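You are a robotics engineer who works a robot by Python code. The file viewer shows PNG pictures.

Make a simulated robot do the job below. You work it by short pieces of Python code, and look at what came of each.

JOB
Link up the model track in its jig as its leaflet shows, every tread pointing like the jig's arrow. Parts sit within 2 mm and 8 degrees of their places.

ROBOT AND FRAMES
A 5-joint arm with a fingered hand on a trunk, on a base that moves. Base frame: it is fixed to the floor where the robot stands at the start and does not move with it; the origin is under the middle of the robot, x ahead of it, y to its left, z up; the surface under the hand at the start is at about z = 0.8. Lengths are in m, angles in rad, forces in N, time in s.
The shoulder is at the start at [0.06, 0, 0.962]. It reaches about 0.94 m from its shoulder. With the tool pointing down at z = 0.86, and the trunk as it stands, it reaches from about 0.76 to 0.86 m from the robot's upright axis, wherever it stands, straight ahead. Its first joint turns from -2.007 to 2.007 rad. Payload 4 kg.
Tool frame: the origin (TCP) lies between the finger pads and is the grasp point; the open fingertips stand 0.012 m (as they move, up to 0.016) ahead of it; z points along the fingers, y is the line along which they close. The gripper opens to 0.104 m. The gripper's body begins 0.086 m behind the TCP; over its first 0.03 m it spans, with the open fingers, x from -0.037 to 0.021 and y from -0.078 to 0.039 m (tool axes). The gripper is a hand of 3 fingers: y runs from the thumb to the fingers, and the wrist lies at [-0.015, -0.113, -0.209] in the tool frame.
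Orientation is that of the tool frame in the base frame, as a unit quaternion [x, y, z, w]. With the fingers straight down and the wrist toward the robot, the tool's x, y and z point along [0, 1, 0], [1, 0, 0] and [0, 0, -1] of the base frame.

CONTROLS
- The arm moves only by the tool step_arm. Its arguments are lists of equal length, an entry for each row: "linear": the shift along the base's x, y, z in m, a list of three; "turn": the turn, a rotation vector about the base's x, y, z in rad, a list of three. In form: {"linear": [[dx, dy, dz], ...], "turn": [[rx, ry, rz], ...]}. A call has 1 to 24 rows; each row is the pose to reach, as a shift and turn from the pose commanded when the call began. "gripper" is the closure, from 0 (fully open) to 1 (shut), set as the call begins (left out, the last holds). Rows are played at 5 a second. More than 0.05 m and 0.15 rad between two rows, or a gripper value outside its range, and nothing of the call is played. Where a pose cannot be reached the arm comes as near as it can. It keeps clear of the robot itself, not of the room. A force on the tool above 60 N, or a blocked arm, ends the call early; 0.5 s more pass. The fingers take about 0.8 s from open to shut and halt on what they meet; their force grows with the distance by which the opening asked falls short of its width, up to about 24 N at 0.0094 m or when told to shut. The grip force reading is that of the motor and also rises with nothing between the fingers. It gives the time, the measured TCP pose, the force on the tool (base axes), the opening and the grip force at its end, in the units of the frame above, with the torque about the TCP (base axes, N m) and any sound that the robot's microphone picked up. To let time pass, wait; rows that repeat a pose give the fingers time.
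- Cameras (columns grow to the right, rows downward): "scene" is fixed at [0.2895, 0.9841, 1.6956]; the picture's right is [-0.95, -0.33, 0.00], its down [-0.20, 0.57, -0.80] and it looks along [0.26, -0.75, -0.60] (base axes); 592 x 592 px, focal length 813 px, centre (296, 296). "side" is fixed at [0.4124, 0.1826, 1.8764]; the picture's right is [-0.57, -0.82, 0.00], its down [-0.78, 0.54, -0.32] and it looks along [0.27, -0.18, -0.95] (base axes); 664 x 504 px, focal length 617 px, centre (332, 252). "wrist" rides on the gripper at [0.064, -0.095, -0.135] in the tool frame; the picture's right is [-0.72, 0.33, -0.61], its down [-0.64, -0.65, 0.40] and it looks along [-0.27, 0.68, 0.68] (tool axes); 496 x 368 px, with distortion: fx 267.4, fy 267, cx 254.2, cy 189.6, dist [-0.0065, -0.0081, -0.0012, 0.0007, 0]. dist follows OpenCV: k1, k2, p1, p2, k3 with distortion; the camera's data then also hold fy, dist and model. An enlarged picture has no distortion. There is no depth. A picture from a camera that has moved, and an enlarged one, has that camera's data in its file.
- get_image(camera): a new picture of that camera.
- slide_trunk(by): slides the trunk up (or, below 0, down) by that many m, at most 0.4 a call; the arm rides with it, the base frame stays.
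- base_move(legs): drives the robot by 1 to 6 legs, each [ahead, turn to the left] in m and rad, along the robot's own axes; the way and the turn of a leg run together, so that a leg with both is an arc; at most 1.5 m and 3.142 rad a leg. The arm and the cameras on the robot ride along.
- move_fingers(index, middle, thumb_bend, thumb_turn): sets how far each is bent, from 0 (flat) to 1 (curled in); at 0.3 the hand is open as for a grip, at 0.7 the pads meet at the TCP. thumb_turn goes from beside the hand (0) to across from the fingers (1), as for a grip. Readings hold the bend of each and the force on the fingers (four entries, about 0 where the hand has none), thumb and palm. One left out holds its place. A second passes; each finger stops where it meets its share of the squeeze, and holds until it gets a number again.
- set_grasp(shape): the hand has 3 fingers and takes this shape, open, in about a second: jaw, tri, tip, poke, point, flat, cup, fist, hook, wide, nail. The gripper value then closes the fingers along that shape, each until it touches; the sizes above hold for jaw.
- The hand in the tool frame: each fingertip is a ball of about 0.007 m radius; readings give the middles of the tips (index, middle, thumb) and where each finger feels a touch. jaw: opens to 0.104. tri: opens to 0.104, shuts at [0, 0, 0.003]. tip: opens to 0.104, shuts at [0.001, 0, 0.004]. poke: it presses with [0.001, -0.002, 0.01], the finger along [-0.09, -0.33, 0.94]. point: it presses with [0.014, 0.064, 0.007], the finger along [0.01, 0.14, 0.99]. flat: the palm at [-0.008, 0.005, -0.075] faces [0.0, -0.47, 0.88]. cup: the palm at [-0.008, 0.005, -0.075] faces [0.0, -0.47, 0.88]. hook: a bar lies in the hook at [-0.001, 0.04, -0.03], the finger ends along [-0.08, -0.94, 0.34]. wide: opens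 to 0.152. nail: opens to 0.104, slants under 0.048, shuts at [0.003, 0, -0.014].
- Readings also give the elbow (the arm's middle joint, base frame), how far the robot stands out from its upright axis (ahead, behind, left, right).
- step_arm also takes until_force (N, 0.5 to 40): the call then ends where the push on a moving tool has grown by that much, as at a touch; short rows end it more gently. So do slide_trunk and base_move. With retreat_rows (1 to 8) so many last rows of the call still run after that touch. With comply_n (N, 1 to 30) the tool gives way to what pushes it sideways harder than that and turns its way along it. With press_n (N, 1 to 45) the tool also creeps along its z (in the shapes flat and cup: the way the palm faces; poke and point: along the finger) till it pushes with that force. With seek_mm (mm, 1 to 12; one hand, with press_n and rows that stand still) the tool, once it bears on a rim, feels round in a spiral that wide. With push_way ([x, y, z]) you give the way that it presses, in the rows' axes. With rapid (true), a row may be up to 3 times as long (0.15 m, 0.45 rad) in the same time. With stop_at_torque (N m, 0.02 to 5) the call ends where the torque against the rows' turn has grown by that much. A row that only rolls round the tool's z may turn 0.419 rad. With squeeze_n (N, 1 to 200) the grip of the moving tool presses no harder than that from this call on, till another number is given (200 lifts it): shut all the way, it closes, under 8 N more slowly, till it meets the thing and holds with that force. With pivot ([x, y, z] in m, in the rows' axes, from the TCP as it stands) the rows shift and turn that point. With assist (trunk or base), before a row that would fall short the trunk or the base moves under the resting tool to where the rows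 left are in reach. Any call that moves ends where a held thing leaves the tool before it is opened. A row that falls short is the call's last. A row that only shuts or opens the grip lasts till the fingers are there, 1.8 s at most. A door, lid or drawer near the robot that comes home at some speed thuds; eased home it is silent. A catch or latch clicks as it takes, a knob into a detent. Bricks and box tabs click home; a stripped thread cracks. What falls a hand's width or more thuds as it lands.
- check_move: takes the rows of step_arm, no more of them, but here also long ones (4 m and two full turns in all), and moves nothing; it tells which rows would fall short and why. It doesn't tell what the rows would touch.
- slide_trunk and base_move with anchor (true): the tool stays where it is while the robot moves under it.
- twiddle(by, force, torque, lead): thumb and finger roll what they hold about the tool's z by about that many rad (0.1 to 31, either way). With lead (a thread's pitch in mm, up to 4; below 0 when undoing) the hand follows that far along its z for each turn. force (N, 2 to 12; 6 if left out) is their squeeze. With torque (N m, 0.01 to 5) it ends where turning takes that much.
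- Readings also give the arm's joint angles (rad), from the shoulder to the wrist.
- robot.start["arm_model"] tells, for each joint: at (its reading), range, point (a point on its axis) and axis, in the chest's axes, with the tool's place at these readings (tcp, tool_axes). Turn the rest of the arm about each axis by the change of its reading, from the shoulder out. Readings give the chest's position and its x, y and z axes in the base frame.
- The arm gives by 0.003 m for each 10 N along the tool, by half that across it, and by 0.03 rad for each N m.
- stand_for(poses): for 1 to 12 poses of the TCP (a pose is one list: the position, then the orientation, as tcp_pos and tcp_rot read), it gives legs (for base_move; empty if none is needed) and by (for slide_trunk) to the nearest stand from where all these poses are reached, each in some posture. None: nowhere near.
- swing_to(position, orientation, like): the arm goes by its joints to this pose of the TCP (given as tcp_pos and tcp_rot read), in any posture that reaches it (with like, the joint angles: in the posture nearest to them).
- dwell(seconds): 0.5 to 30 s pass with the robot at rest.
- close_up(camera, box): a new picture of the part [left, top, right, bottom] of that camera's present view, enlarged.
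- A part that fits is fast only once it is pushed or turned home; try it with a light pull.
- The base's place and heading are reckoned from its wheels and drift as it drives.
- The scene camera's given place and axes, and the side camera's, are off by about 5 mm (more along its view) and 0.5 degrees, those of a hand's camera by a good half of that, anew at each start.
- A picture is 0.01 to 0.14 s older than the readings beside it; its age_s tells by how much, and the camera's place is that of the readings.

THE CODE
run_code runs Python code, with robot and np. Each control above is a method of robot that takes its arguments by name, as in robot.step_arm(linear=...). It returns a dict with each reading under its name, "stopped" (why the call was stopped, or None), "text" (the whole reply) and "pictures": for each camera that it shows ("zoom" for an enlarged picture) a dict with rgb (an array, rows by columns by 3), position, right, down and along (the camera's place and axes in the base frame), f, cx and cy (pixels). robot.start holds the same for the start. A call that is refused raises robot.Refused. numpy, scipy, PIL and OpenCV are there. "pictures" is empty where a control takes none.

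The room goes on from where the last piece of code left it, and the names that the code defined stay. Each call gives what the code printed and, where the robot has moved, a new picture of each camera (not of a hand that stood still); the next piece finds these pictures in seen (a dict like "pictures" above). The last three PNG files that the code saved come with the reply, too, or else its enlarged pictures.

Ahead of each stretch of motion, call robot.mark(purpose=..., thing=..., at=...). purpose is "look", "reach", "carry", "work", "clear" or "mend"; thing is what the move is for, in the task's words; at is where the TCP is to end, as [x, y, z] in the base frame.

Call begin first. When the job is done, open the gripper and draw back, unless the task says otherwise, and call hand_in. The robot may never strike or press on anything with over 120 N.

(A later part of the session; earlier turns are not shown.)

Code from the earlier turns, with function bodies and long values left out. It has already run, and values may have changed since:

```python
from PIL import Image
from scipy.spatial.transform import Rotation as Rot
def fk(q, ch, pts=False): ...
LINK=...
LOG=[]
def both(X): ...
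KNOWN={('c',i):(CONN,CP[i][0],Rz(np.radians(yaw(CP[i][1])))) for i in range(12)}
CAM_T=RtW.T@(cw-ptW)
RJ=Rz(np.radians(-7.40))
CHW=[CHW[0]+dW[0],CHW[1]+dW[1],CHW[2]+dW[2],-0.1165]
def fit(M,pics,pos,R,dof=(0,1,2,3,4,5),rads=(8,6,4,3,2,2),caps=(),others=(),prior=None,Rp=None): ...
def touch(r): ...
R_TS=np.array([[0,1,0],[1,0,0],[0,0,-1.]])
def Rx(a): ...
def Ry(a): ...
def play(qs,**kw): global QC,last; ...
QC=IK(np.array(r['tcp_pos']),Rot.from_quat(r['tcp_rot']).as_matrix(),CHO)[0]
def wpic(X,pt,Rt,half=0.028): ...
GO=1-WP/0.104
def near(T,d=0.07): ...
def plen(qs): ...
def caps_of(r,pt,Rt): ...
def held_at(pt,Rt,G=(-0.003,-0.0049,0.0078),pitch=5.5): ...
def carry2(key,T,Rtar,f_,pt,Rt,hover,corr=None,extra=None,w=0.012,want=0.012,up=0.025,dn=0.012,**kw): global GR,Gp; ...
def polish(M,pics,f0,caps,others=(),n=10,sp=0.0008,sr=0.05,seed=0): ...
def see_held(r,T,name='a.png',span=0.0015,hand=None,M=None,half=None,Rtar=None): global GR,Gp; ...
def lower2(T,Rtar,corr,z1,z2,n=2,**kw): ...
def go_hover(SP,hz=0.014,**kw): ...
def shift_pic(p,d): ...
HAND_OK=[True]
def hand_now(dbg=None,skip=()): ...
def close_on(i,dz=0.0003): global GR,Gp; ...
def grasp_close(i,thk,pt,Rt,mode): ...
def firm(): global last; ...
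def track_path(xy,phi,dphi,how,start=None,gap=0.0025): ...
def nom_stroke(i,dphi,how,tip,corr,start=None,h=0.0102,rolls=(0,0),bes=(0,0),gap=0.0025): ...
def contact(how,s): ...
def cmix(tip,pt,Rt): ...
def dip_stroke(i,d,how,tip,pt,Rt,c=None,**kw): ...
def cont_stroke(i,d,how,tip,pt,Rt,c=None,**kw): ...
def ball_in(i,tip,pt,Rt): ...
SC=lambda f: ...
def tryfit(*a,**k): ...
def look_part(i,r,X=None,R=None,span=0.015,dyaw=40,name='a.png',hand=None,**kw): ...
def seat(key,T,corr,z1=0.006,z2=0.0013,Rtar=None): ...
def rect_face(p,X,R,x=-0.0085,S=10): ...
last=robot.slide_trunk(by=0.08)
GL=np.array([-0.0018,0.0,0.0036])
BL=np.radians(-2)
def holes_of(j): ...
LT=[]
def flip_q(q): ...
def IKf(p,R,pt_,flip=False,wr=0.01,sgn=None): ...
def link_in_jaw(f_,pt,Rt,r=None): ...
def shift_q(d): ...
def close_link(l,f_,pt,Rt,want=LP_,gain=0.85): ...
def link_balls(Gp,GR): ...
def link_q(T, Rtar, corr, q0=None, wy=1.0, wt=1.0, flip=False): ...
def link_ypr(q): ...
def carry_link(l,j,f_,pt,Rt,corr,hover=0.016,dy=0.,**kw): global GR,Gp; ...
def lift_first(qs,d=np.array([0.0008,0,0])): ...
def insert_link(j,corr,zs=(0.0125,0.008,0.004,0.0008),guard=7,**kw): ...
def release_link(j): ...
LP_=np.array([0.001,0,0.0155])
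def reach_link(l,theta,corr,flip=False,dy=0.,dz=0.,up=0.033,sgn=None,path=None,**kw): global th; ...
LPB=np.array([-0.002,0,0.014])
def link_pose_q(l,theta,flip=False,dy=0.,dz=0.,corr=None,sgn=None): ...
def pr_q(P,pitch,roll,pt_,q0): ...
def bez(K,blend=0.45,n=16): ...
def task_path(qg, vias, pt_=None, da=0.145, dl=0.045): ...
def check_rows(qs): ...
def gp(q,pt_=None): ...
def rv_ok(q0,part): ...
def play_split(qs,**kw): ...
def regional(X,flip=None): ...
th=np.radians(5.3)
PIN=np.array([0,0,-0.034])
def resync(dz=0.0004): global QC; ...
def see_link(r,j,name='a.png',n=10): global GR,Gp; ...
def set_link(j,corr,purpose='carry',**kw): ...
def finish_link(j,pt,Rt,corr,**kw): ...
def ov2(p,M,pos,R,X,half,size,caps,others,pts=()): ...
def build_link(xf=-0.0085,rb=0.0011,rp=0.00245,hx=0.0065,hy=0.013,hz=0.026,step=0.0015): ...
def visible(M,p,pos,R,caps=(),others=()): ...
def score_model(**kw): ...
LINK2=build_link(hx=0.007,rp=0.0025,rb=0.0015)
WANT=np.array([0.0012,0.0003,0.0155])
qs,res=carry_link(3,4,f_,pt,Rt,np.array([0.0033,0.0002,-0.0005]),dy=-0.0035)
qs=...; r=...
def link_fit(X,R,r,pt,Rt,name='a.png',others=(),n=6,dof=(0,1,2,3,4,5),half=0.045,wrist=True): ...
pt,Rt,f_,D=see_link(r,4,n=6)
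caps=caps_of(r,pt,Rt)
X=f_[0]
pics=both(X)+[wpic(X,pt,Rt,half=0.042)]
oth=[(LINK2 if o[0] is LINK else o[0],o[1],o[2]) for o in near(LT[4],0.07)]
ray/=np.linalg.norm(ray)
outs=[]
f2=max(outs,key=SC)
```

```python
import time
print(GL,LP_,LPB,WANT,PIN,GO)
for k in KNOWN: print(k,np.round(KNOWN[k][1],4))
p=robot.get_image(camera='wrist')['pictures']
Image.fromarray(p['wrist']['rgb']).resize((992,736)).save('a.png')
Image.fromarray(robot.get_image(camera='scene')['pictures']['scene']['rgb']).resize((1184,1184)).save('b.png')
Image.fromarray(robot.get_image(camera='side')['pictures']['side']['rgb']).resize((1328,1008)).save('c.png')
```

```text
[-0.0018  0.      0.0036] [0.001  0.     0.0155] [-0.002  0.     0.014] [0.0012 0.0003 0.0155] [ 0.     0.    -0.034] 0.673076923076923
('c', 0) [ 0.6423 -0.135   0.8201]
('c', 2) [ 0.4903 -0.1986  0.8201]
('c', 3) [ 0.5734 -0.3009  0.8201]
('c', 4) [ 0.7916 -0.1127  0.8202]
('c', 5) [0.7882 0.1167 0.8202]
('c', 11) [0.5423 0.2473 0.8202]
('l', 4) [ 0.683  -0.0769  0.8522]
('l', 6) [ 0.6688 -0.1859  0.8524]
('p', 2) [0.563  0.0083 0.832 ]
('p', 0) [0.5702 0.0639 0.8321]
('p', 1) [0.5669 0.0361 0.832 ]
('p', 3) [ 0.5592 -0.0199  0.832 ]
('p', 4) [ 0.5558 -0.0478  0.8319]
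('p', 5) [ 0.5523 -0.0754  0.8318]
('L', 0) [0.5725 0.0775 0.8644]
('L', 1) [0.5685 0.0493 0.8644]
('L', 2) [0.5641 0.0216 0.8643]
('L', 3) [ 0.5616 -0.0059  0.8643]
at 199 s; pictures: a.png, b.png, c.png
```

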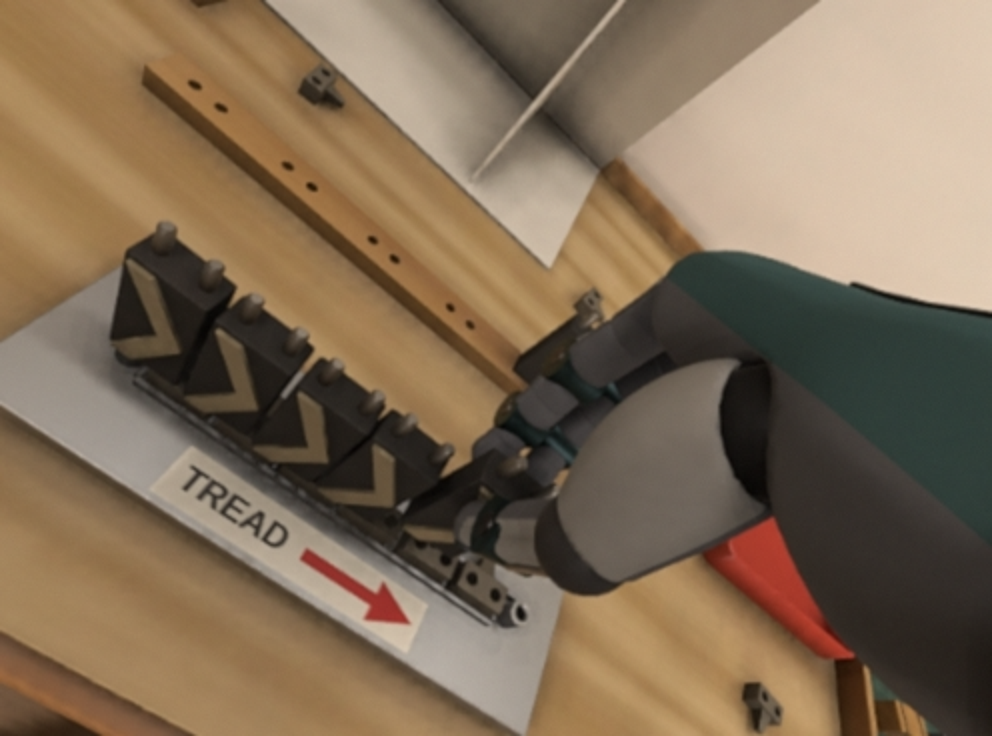

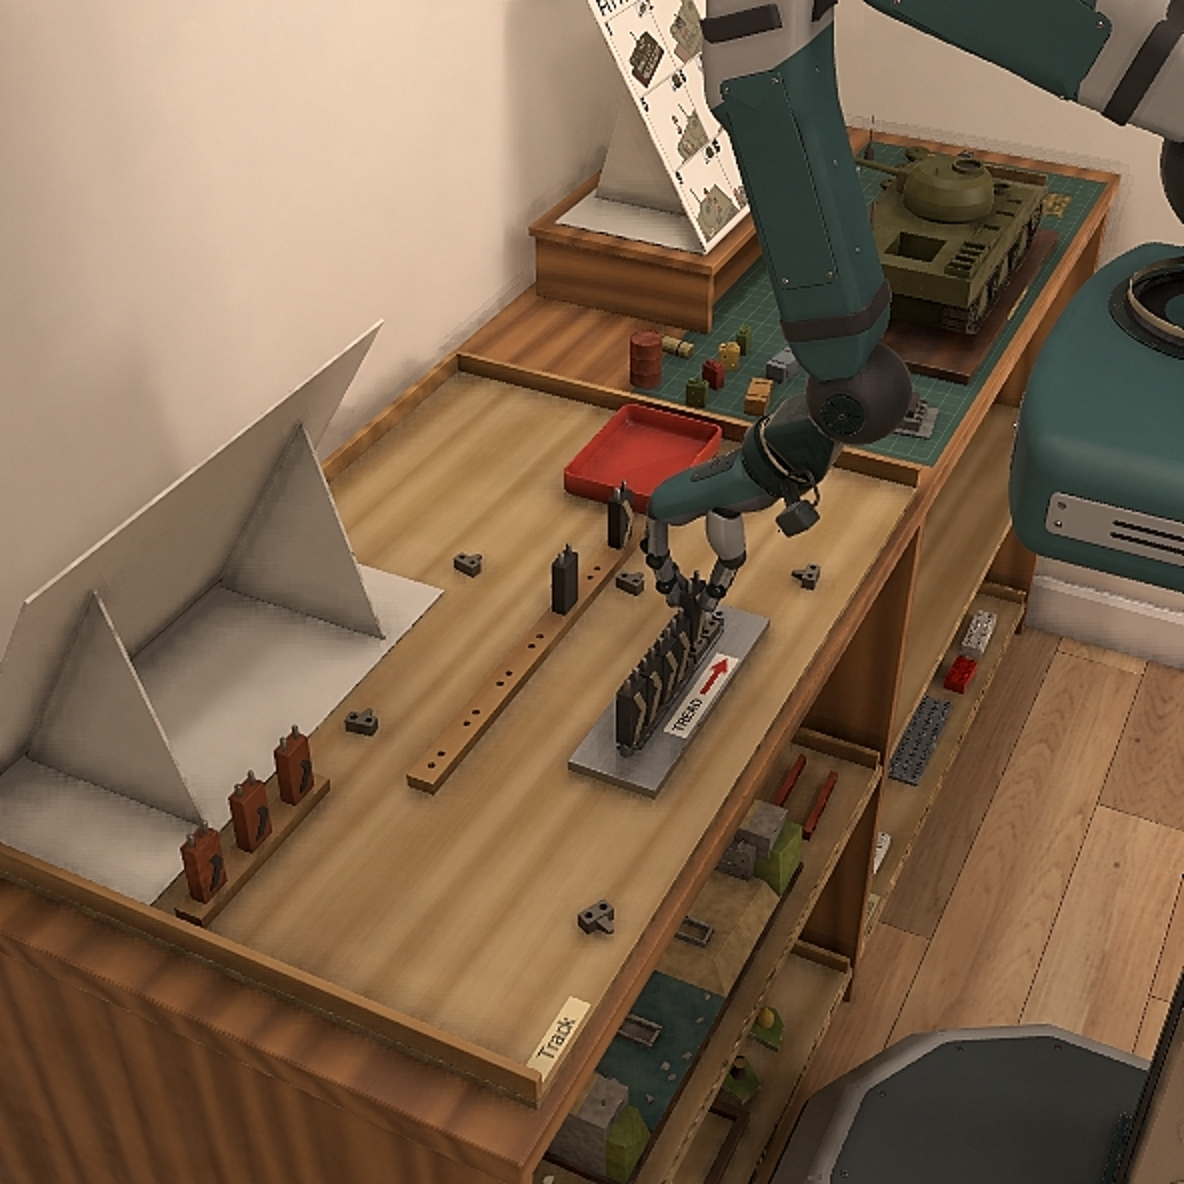

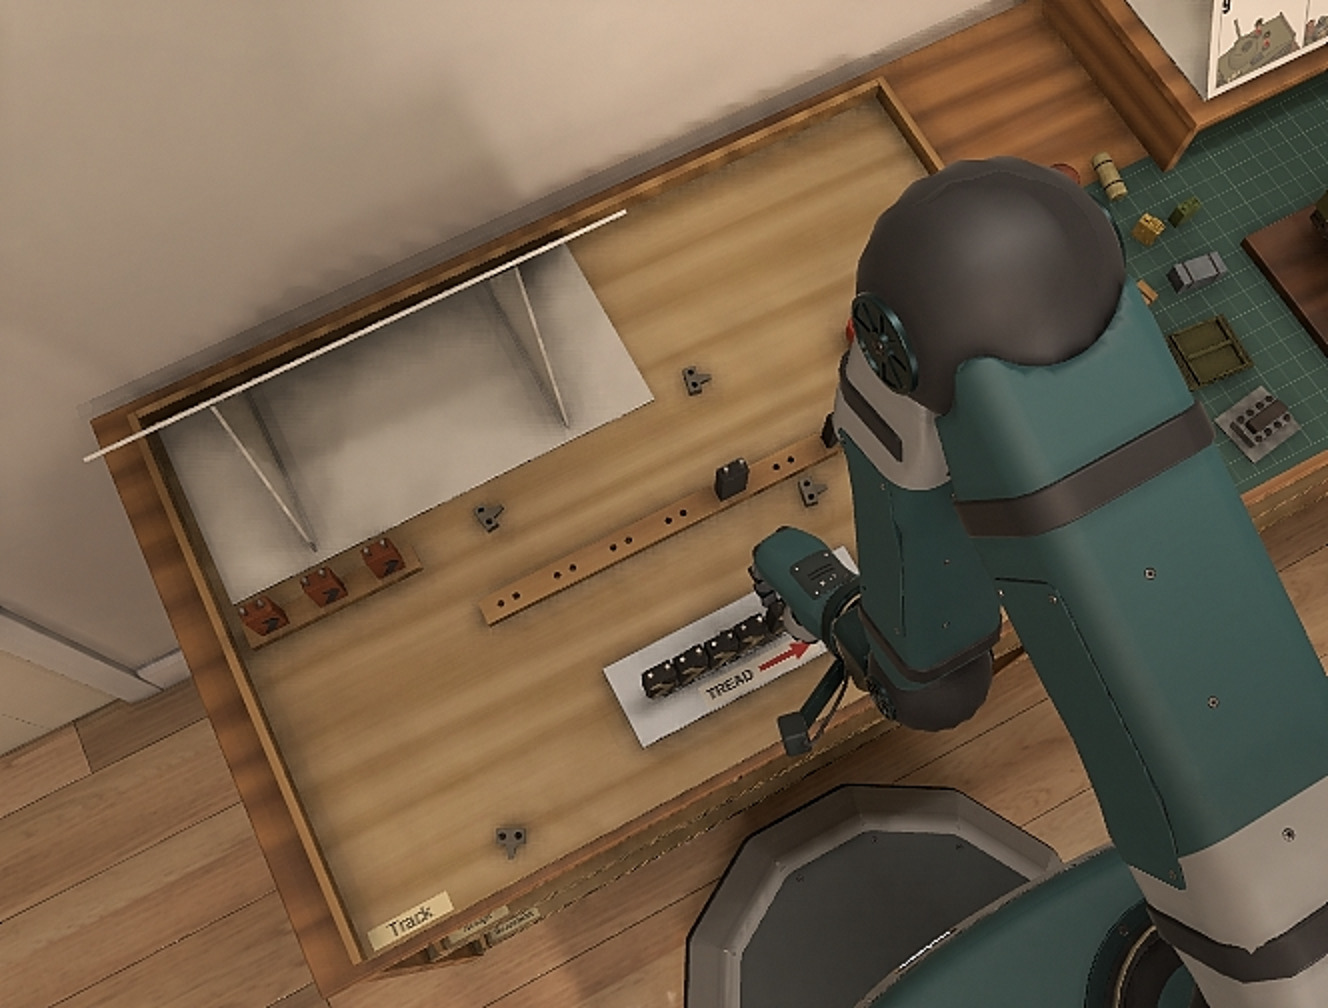

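```python
r=last
pt,Rt=hand_now();p,R=fk(QC,CHW);print('hand-model',((pt+Rt@GL-(p+R@GL))*1000).round(1),HAND_OK)
def setG(g,ypr):
    GR_=R_TS@Ry(-BL)@Rx(-th)@Rot.from_euler('ZYX',ypr,degrees=True).as_matrix();return GL-GR_@(np.array(g)/1000),GR_
Gp1,GR1=setG((2.2,0.8,15.7),(0.9,-0.5,-0.3))
X=pt+Rt@Gp1;Rl=Rt@GR1
H=holes_of(4);P_=np.array([X+Rl@[0,s*0.0075,-0.037] for s in (1,-1)]);print(((P_-H)@RJ*1000).round(1))
caps=caps_of(r,pt,Rt);pics=both(X)+[wpic(X,pt,Rt,half=0.042)];others=[(LINK2 if o[0] is LINK else o[0],o[1],o[2]) for o in near(LT[4],0.07)]
Image.fromarray(np.hstack([ov2(p,LINK2,X,Rl,X,0.045,640,caps,others) for p in pics])).save('a.png')
Image.fromarray(np.hstack([ov2(p,LINK2,X+[0,0,5],Rl,X,0.045,640,caps,others) for p in pics])).save('b.png')
```

```text
hand - model mm [4.3 1.1 0.1] - est [0.4 0.1 0.1] mrad [-1.  3.  0.] {'n': 1981.0, 'inl': 0.78, 'med': 0.35, 'used': [('L', 2), ('c', 3), ('j', 0.1), ('j', -0.05), ('c', 5)]}
hand-model [4.3 1.1 0.1] [True]
[[-0.3 -2.6  5.8]
 [-0.2 -2.5  5.8]]
at 199 s; pictures: a.png, b.png
```

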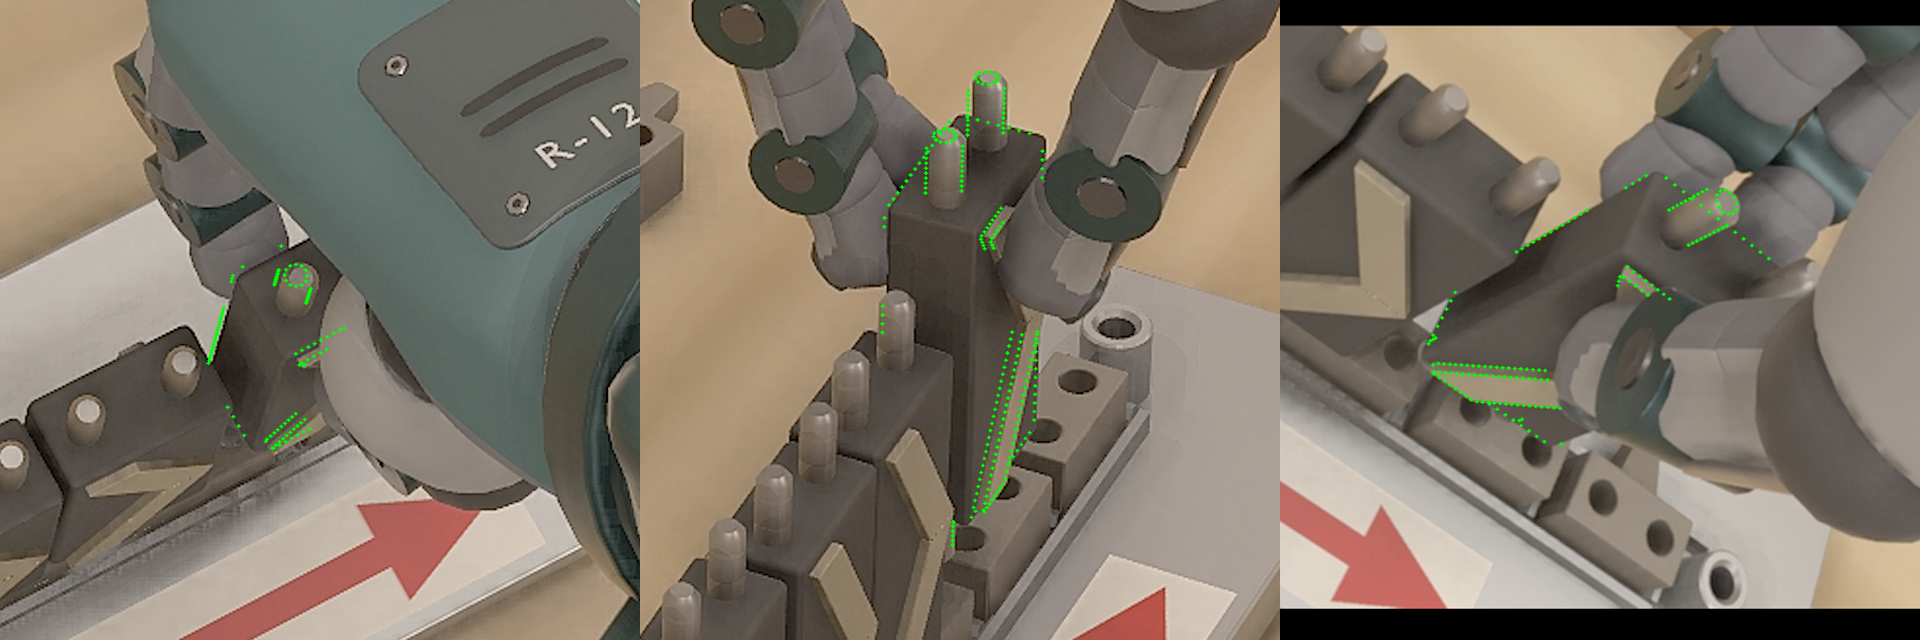

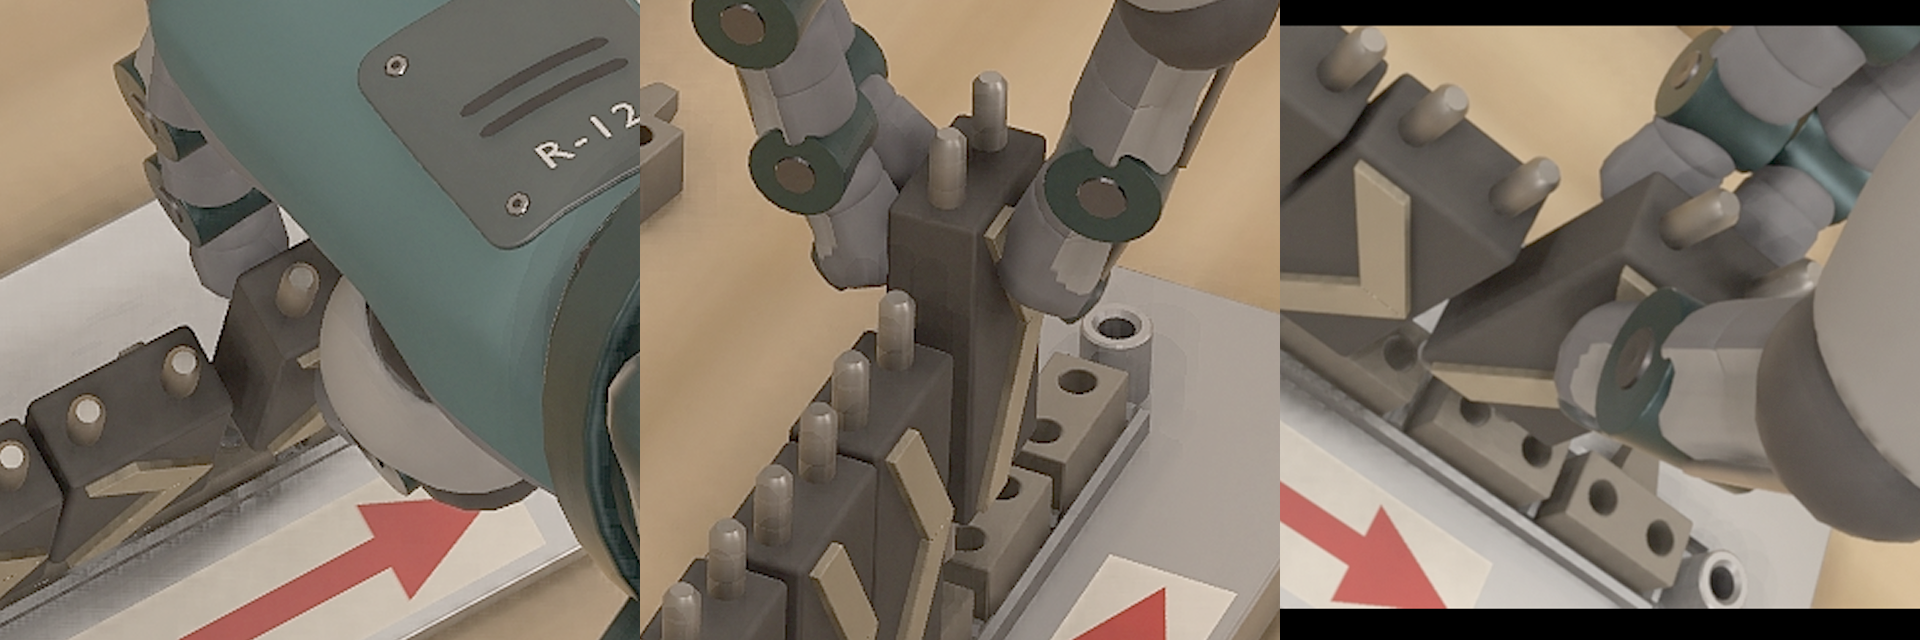

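```python
Gp,GR=Gp1.copy(),GR1.copy()
print(np.linalg.det(GR),GR.T@GR)
GR=Rot.from_matrix(GR).as_matrix()
r,pt,Rt,ok=set_link(4,np.array([0.0039,0.0003,-0.0002]))
print(ok)
```

```text
0.9999999999999998 [[ 1. -0. -0.]
 [-0.  1.  0.]
 [-0.  0.  1.]]
ypr [0.7 0.  1. ]
t 199.9 rows 2 meas-cmd mm [ 1.9 -0.   1. ] mrad [ 2. -5. -2.] F [0.4, 0.1, -0.6] fing [7.2, 3.0, 0.1, 0.0, 10.2, 0.0]
hand - model mm [4.1 0.  0.2] - est [-0.6 -0.1 -0.4] mrad [-2. -1. -3.] {'n': 1935.0, 'inl': 0.79, 'med': 0.38, 'used': [('L', 2), ('c', 3), ('j', 0.1), ('j', -0.05), ('c', 5)]}
{'n': 425, 'inl': 0.86, 'med': 0.3} grip point in link [ 1.9  1.  16.5] link in jaw ypr [-1.2 -0.7 -0. ] world ypr [-1.6 -0.2  1.2]
  tips in link [[11.3, 8.4, 15.1], [12.7, -8.3, 15.7], [-12.7, 2.8, 16.4]] bend [0.67, 0.67, 0.65, 1.0] F [7.2, 3.0, 0.1, 0.0, 10.2, 0.0]
  pin tips from holes (x,y,z mm) [[1.0, -0.2, 2.3], [0.4, -0.1, 2.1]]
in-hand change 0.9
corr now [4.1 0.  0.1]
ypr [0.2 0.  0.3]
STOPPED stopped in row 4: the force on the tool changed by as much as was asked; the commanded pose now lies on the row's line, as far along as the tool got []
t 201.2 rows 4 meas-cmd mm [0. 0. 0.] mrad [-2.  0. -2.] F [0.3, -0.3, 1.7] fing [7.7, 3.1, 0.0, 0.1, 10.6, 0.1]
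touch [[0.006, 0.0064, 0.0041], [-0.011, 0.0048, 0.0039], [0.0001, -0.01, 0.0036]]
resync [-1.1  0.8  0.4]
hand - model mm [ 3.5 -0.3  0.6] - est [-0.2  0.1  0.5] mrad [-3.  3. -3.] {'n': 2050.0, 'inl': 0.77, 'med': 0.4, 'used': [('L', 2), ('j', 0.1), ('j', -0.05), ('c', 5), ('j', 0.05)]}
{'n': 440, 'inl': 0.93, 'med': 0.21} grip point in link [ 2.9  0.5 14.8] link in jaw ypr [-1.3 -0.6  0. ] world ypr [-0.1  0.2  0.1]
  tips in link [[12.5, 8.2, 14.6], [13.7, -8.8, 13.9], [-11.8, 3.8, 15.1]] bend [0.67, 0.68, 0.65, 1.0] F [7.7, 3.1, 0.0, 0.1, 10.6, 0.1]
  pin tips from holes (x,y,z mm) [[-1.6, -0.1, 0.3], [-1.8, -0.0, 0.4]]
NOT released
False
at 201 s; pictures: scene, wrist, side, b.png, c.png
```

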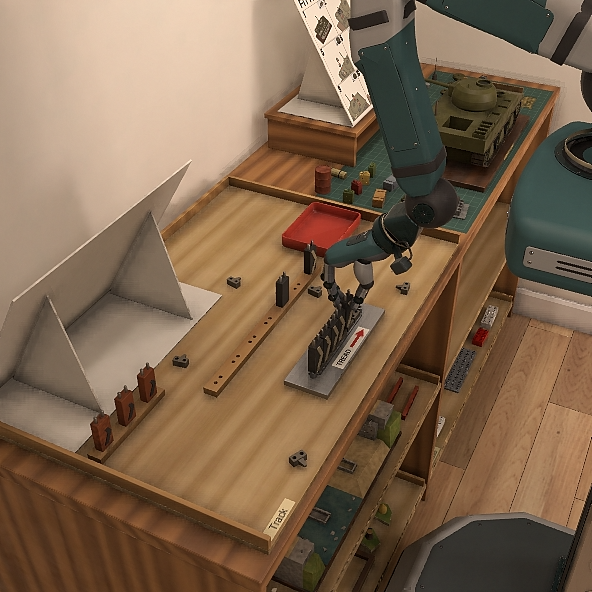

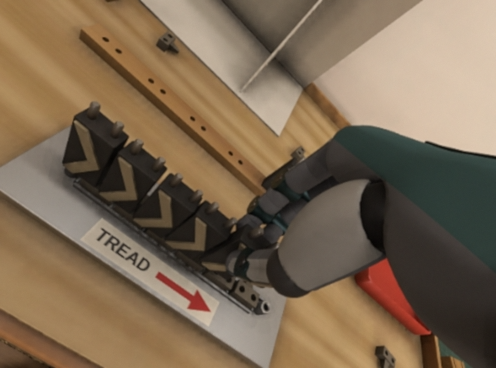

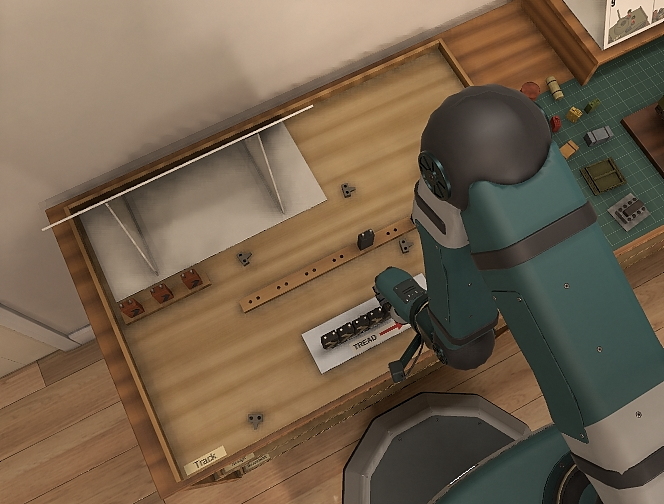

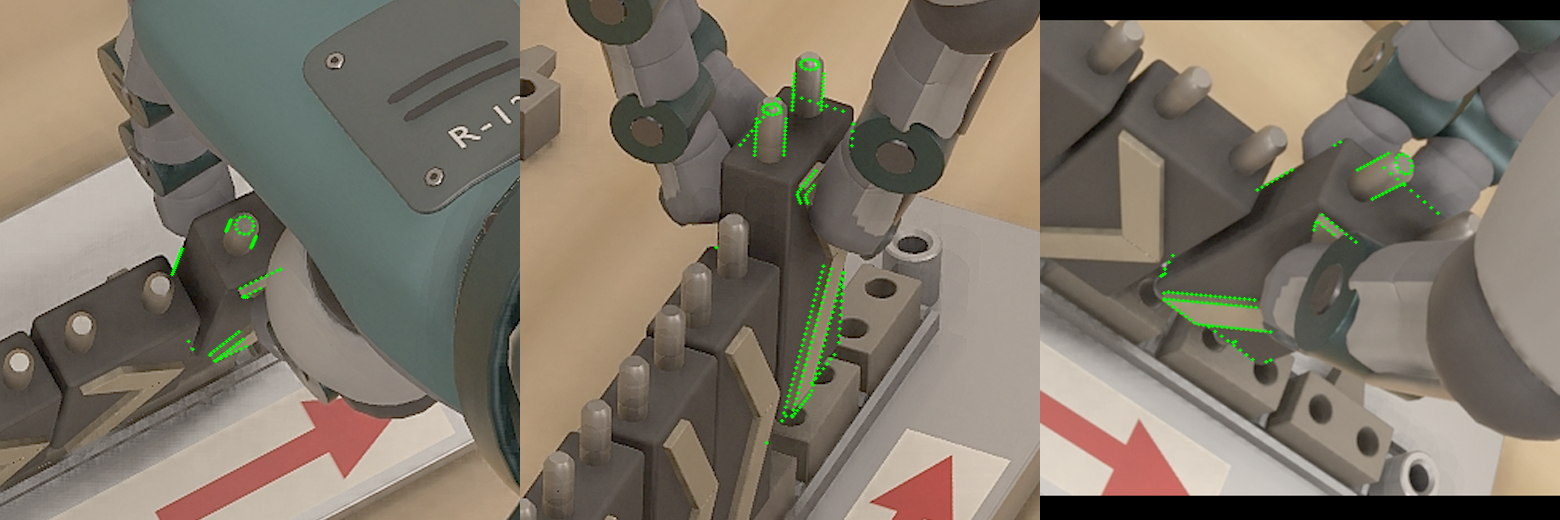

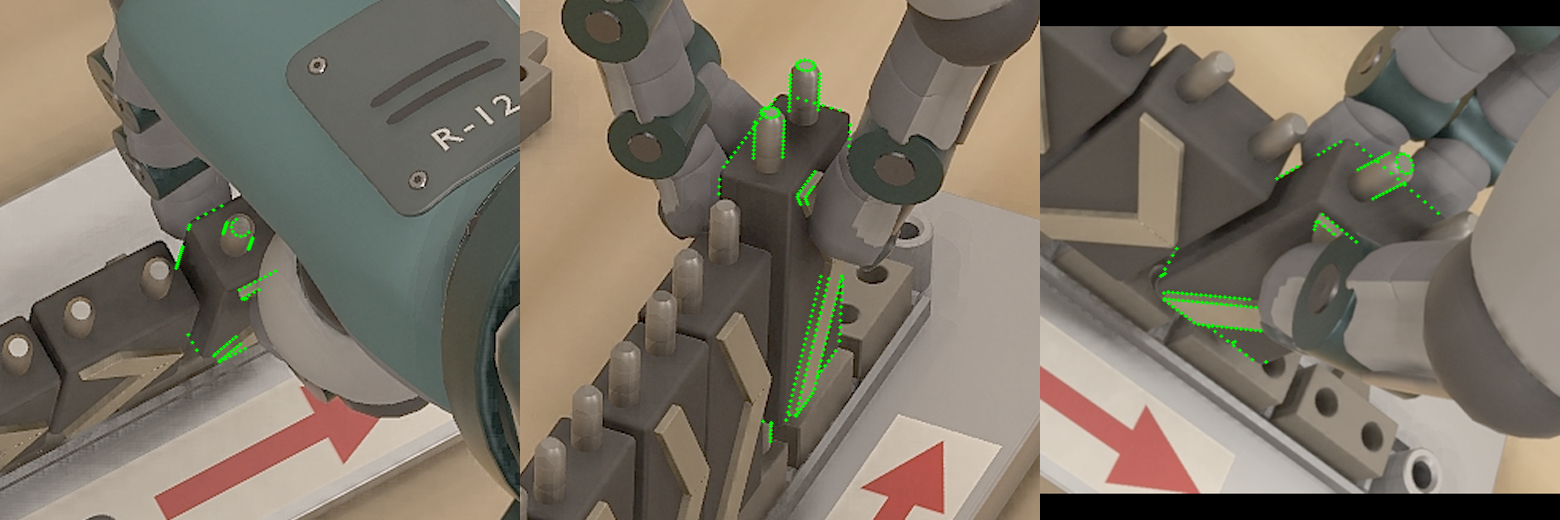

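```python
robot.mark(purpose='mend',thing='link',at=(np.array(last['tcp_pos'])+[0.002,0,0.001]).tolist())
q1=shift_q(RJ@np.array([0.0005,0,0.0009]));q2=shift_q(RJ@np.array([0.0019,0.0001,0.001]))
r=play([q1,q2]);pt,Rt,f_,D=see_link(r,4,name='b.png')
```

```text
t 201.9 rows 2 meas-cmd mm [ 1.4 -0.3  0.9] mrad [ 1.  2. -2.] F [0.2, 0.1, -0.2] fing [7.5, 3.0, 0.0, 0.1, 10.5, 0.0]
hand - model mm [3.5 0.5 0.3] - est [-0.6  0.  -0.4] mrad [-1.  4. -2.] {'n': 1958.0, 'inl': 0.75, 'med': 0.4, 'used': [('L', 2), ('j', -0.1), ('j', 0.1), ('c', 5), ('j', 0.05)]}
{'n': 432, 'inl': 0.87, 'med': 0.25} grip point in link [ 3.   0.4 14.8] link in jaw ypr [-0.9 -0.5  0.4] world ypr [0.3 0.4 0.6]
  tips in link [[12.7, 8.1, 14.5], [13.8, -8.9, 14.0], [-11.7, 3.9, 15.1]] bend [0.67, 0.67, 0.65, 1.0] F [7.5, 3.0, 0.0, 0.1, 10.5, 0.0]
  pin tips from holes (x,y,z mm) [[-0.2, 1.4, 1.1], [-0.3, 1.5, 1.1]]
at 202 s; pictures: scene, wrist, side, b.png
```

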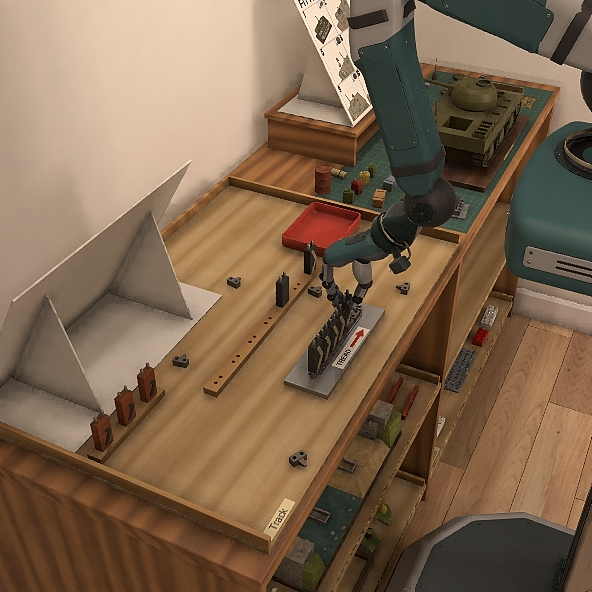

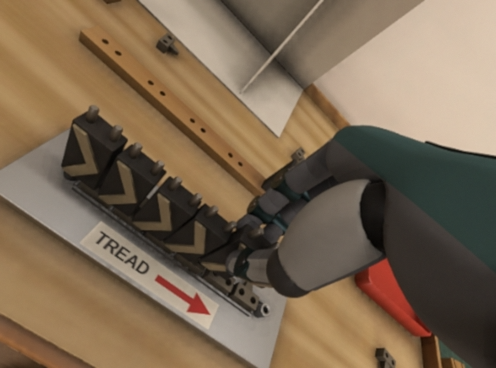

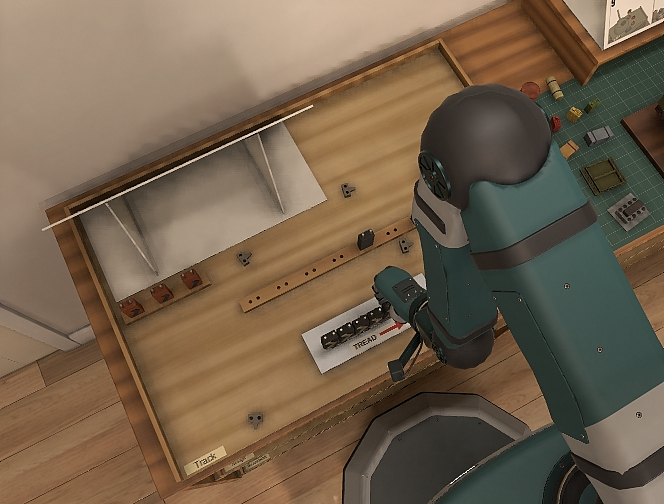

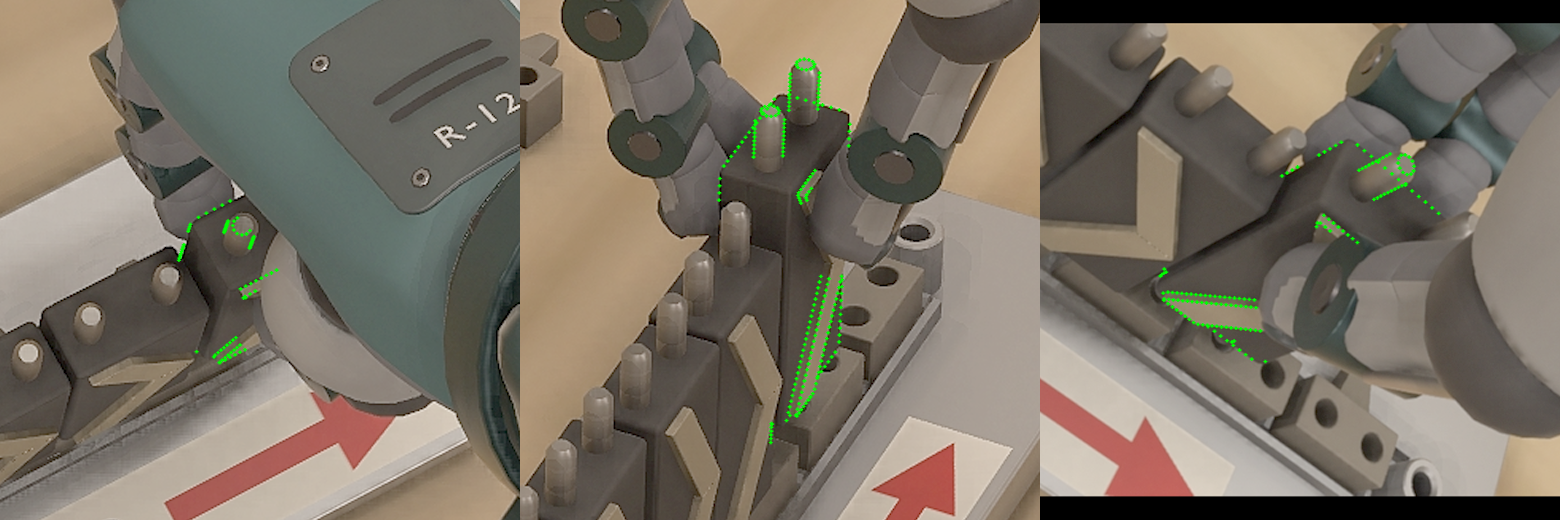

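```python
for k in range(2):
    pt,Rt,f_,D=see_link(r,4,name='b.png')
print(last['tcp_pos'],[l[2]['tcp_pos'] for l in LOG[-4:]])
X=f_[0];caps=caps_of(r,pt,Rt);pics=both(X)+[wpic(X,pt,Rt,half=0.042)];others=[(LINK2 if o[0] is LINK else o[0],o[1],o[2]) for o in near(LT[4],0.07)]
Image.fromarray(np.hstack([ov2(p,LINK2,f_[0],f_[1],X+[0,0,z],0.025,640,caps,others) for p,z in zip(pics,(0.015,0.015,-0.015))])).save('a.png')
```

```text
hand - model mm [3.5 0.5 0.3] - est [-0.5  0.  -0.3] mrad [-1.  4. -2.] {'n': 1955.0, 'inl': 0.75, 'med': 0.4, 'used': [('L', 2), ('j', -0.1), ('j', 0.1), ('c', 5), ('j', 0.05)]}
{'n': 433, 'inl': 0.88, 'med': 0.27} grip point in link [ 3.   0.4 14.8] link in jaw ypr [-0.9 -0.4  0.5] world ypr [0.3 0.4 0.7]
  tips in link [[12.7, 8.0, 14.5], [13.8, -8.9, 14.0], [-11.6, 3.9, 15.1]] bend [0.67, 0.67, 0.65, 1.0] F [7.5, 3.0, 0.0, 0.1, 10.5, 0.0]
  pin tips from holes (x,y,z mm) [[-0.2, 1.4, 1.2], [-0.3, 1.5, 1.1]]
hand - model mm [3.5 0.5 0.3] - est [-0.5  0.  -0.3] mrad [-1.  4. -2.] {'n': 1950.0, 'inl': 0.74, 'med': 0.4, 'used': [('L', 2), ('j', -0.1), ('j', 0.1), ('c', 5), ('j', 0.05)]}
{'n': 431, 'inl': 0.88, 'med': 0.24} grip point in link [ 3.   0.4 14.7] link in jaw ypr [-0.9 -0.5  0.4] world ypr [0.3 0.4 0.6]
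  tips in link [[12.7, 8.1, 14.5], [13.8, -8.9, 14.0], [-11.7, 3.9, 15.1]] bend [0.67, 0.67, 0.65, 1.0] F [7.5, 3.0, 0.0, 0.1, 10.5, 0.0]
  pin tips from holes (x,y,z mm) [[-0.2, 1.4, 1.2], [-0.3, 1.5, 1.1]]
[0.56, -0.0314, 0.8908] [[0.5584, -0.0348, 0.8957], [0.5591, -0.0322, 0.894], [0.5579, -0.0318, 0.8885], [0.56, -0.0314, 0.8908]]
at 202 s; pictures: b.png, a.png
```

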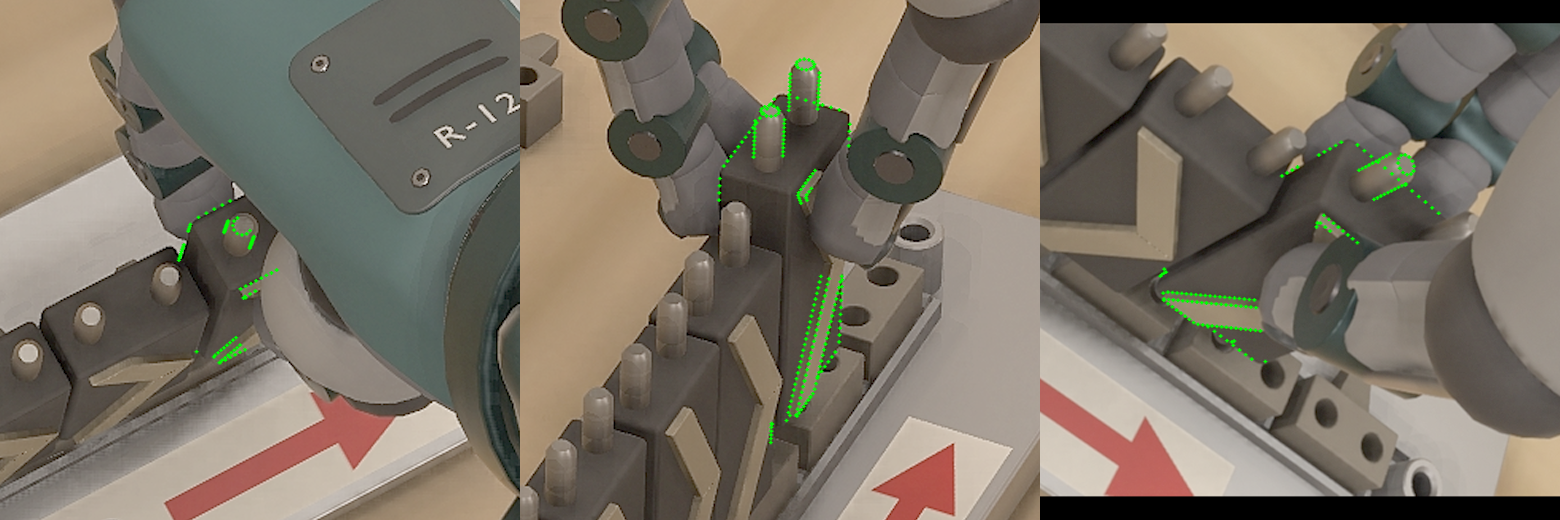

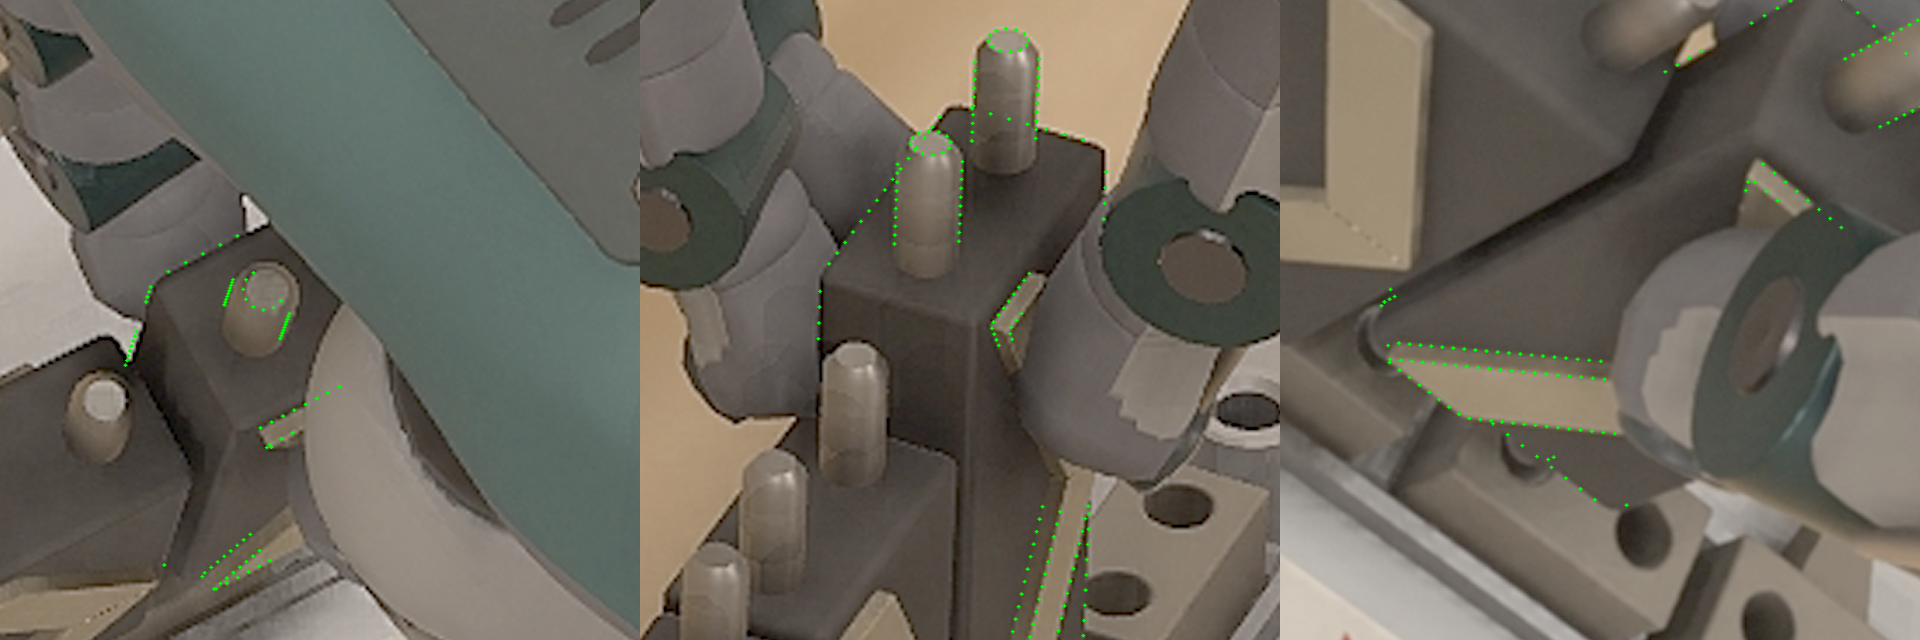

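```python
def down_rel(d,zs,guard=7,purpose='carry',thing='link'):
    qs=[shift_q(RJ@np.array([d[0],d[1],0])+[0,0,z]) for z in zs]
    robot.mark(purpose=purpose,thing=thing,at=fk(qs[-1],CHW)[0].tolist())
    r=play(qs,until_force=guard);touch(r)
    if r['stopped']: resync()
    return r
r=down_rel((0.0002,-0.0011),(-0.0003,-0.004,-0.008,-0.0113))
pt,Rt,f_,D=see_link(r,4,name='c.png')
if D[:,2].max()<-7.5: r,pt,Rt=release_link(4)
```

```text
t 203.1 rows 4 meas-cmd mm [ 1.5 -0.3  0.8] mrad [ 2.  1. -1.] F [-0.3, -1.0, -0.7] fing [7.5, 2.9, 0.0, 0.0, 10.4, 0.0]
touch [[0.0059, 0.0055, 0.0038], [-0.0106, 0.0055, 0.0042], [0.0003, -0.0103, 0.0034]]
hand - model mm [3.7 0.3 0.8] - est [-0.6  0.  -0.3] mrad [-2.  3. -2.] {'n': 1994.0, 'inl': 0.77, 'med': 0.38, 'used': [('L', 2), ('j', 0.1), ('j', -0.05), ('c', 5), ('j', 0.05)]}
{'n': 417, 'inl': 0.91, 'med': 0.2} grip point in link [ 3.   0.4 14.7] link in jaw ypr [-1.4 -0.4  0.5] world ypr [-0.2  0.4  0.6]
  tips in link [[12.7, 8.2, 14.5], [13.9, -8.8, 14.0], [-11.7, 3.8, 15.0]] bend [0.67, 0.67, 0.65, 1.0] F [7.5, 2.9, 0.0, 0.0, 10.4, 0.0]
  pin tips from holes (x,y,z mm) [[0.3, 0.0, -9.7], [0.0, 0.1, -9.7]]
t 204.3 rows 1 meas-cmd mm [ 1.4 -0.4  1. ] mrad [ 2.  1. -1.] F [-0.6, 0.3, 0.2] fing [0.0, 0.0, 0.0, 0.1, 0.0, 0.0]
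hand - model mm [3.6 0.2 1.1] - est [-0.1  0.3 -0.1] mrad [-2.  3. -3.] {'n': 2000.0, 'inl': 0.77, 'med': 0.39, 'used': [('L', 2), ('j', 0.1), ('j', -0.05), ('c', 5), ('j', 0.05)]}
{'n': 613, 'inl': 0.96, 'med': 0.19} off target (jig axes) mm [ 0.22 -0.06  0.31] ypr [ 2. -0.  0.]
at 204 s; pictures: scene, wrist, side, c.png, a.png
```

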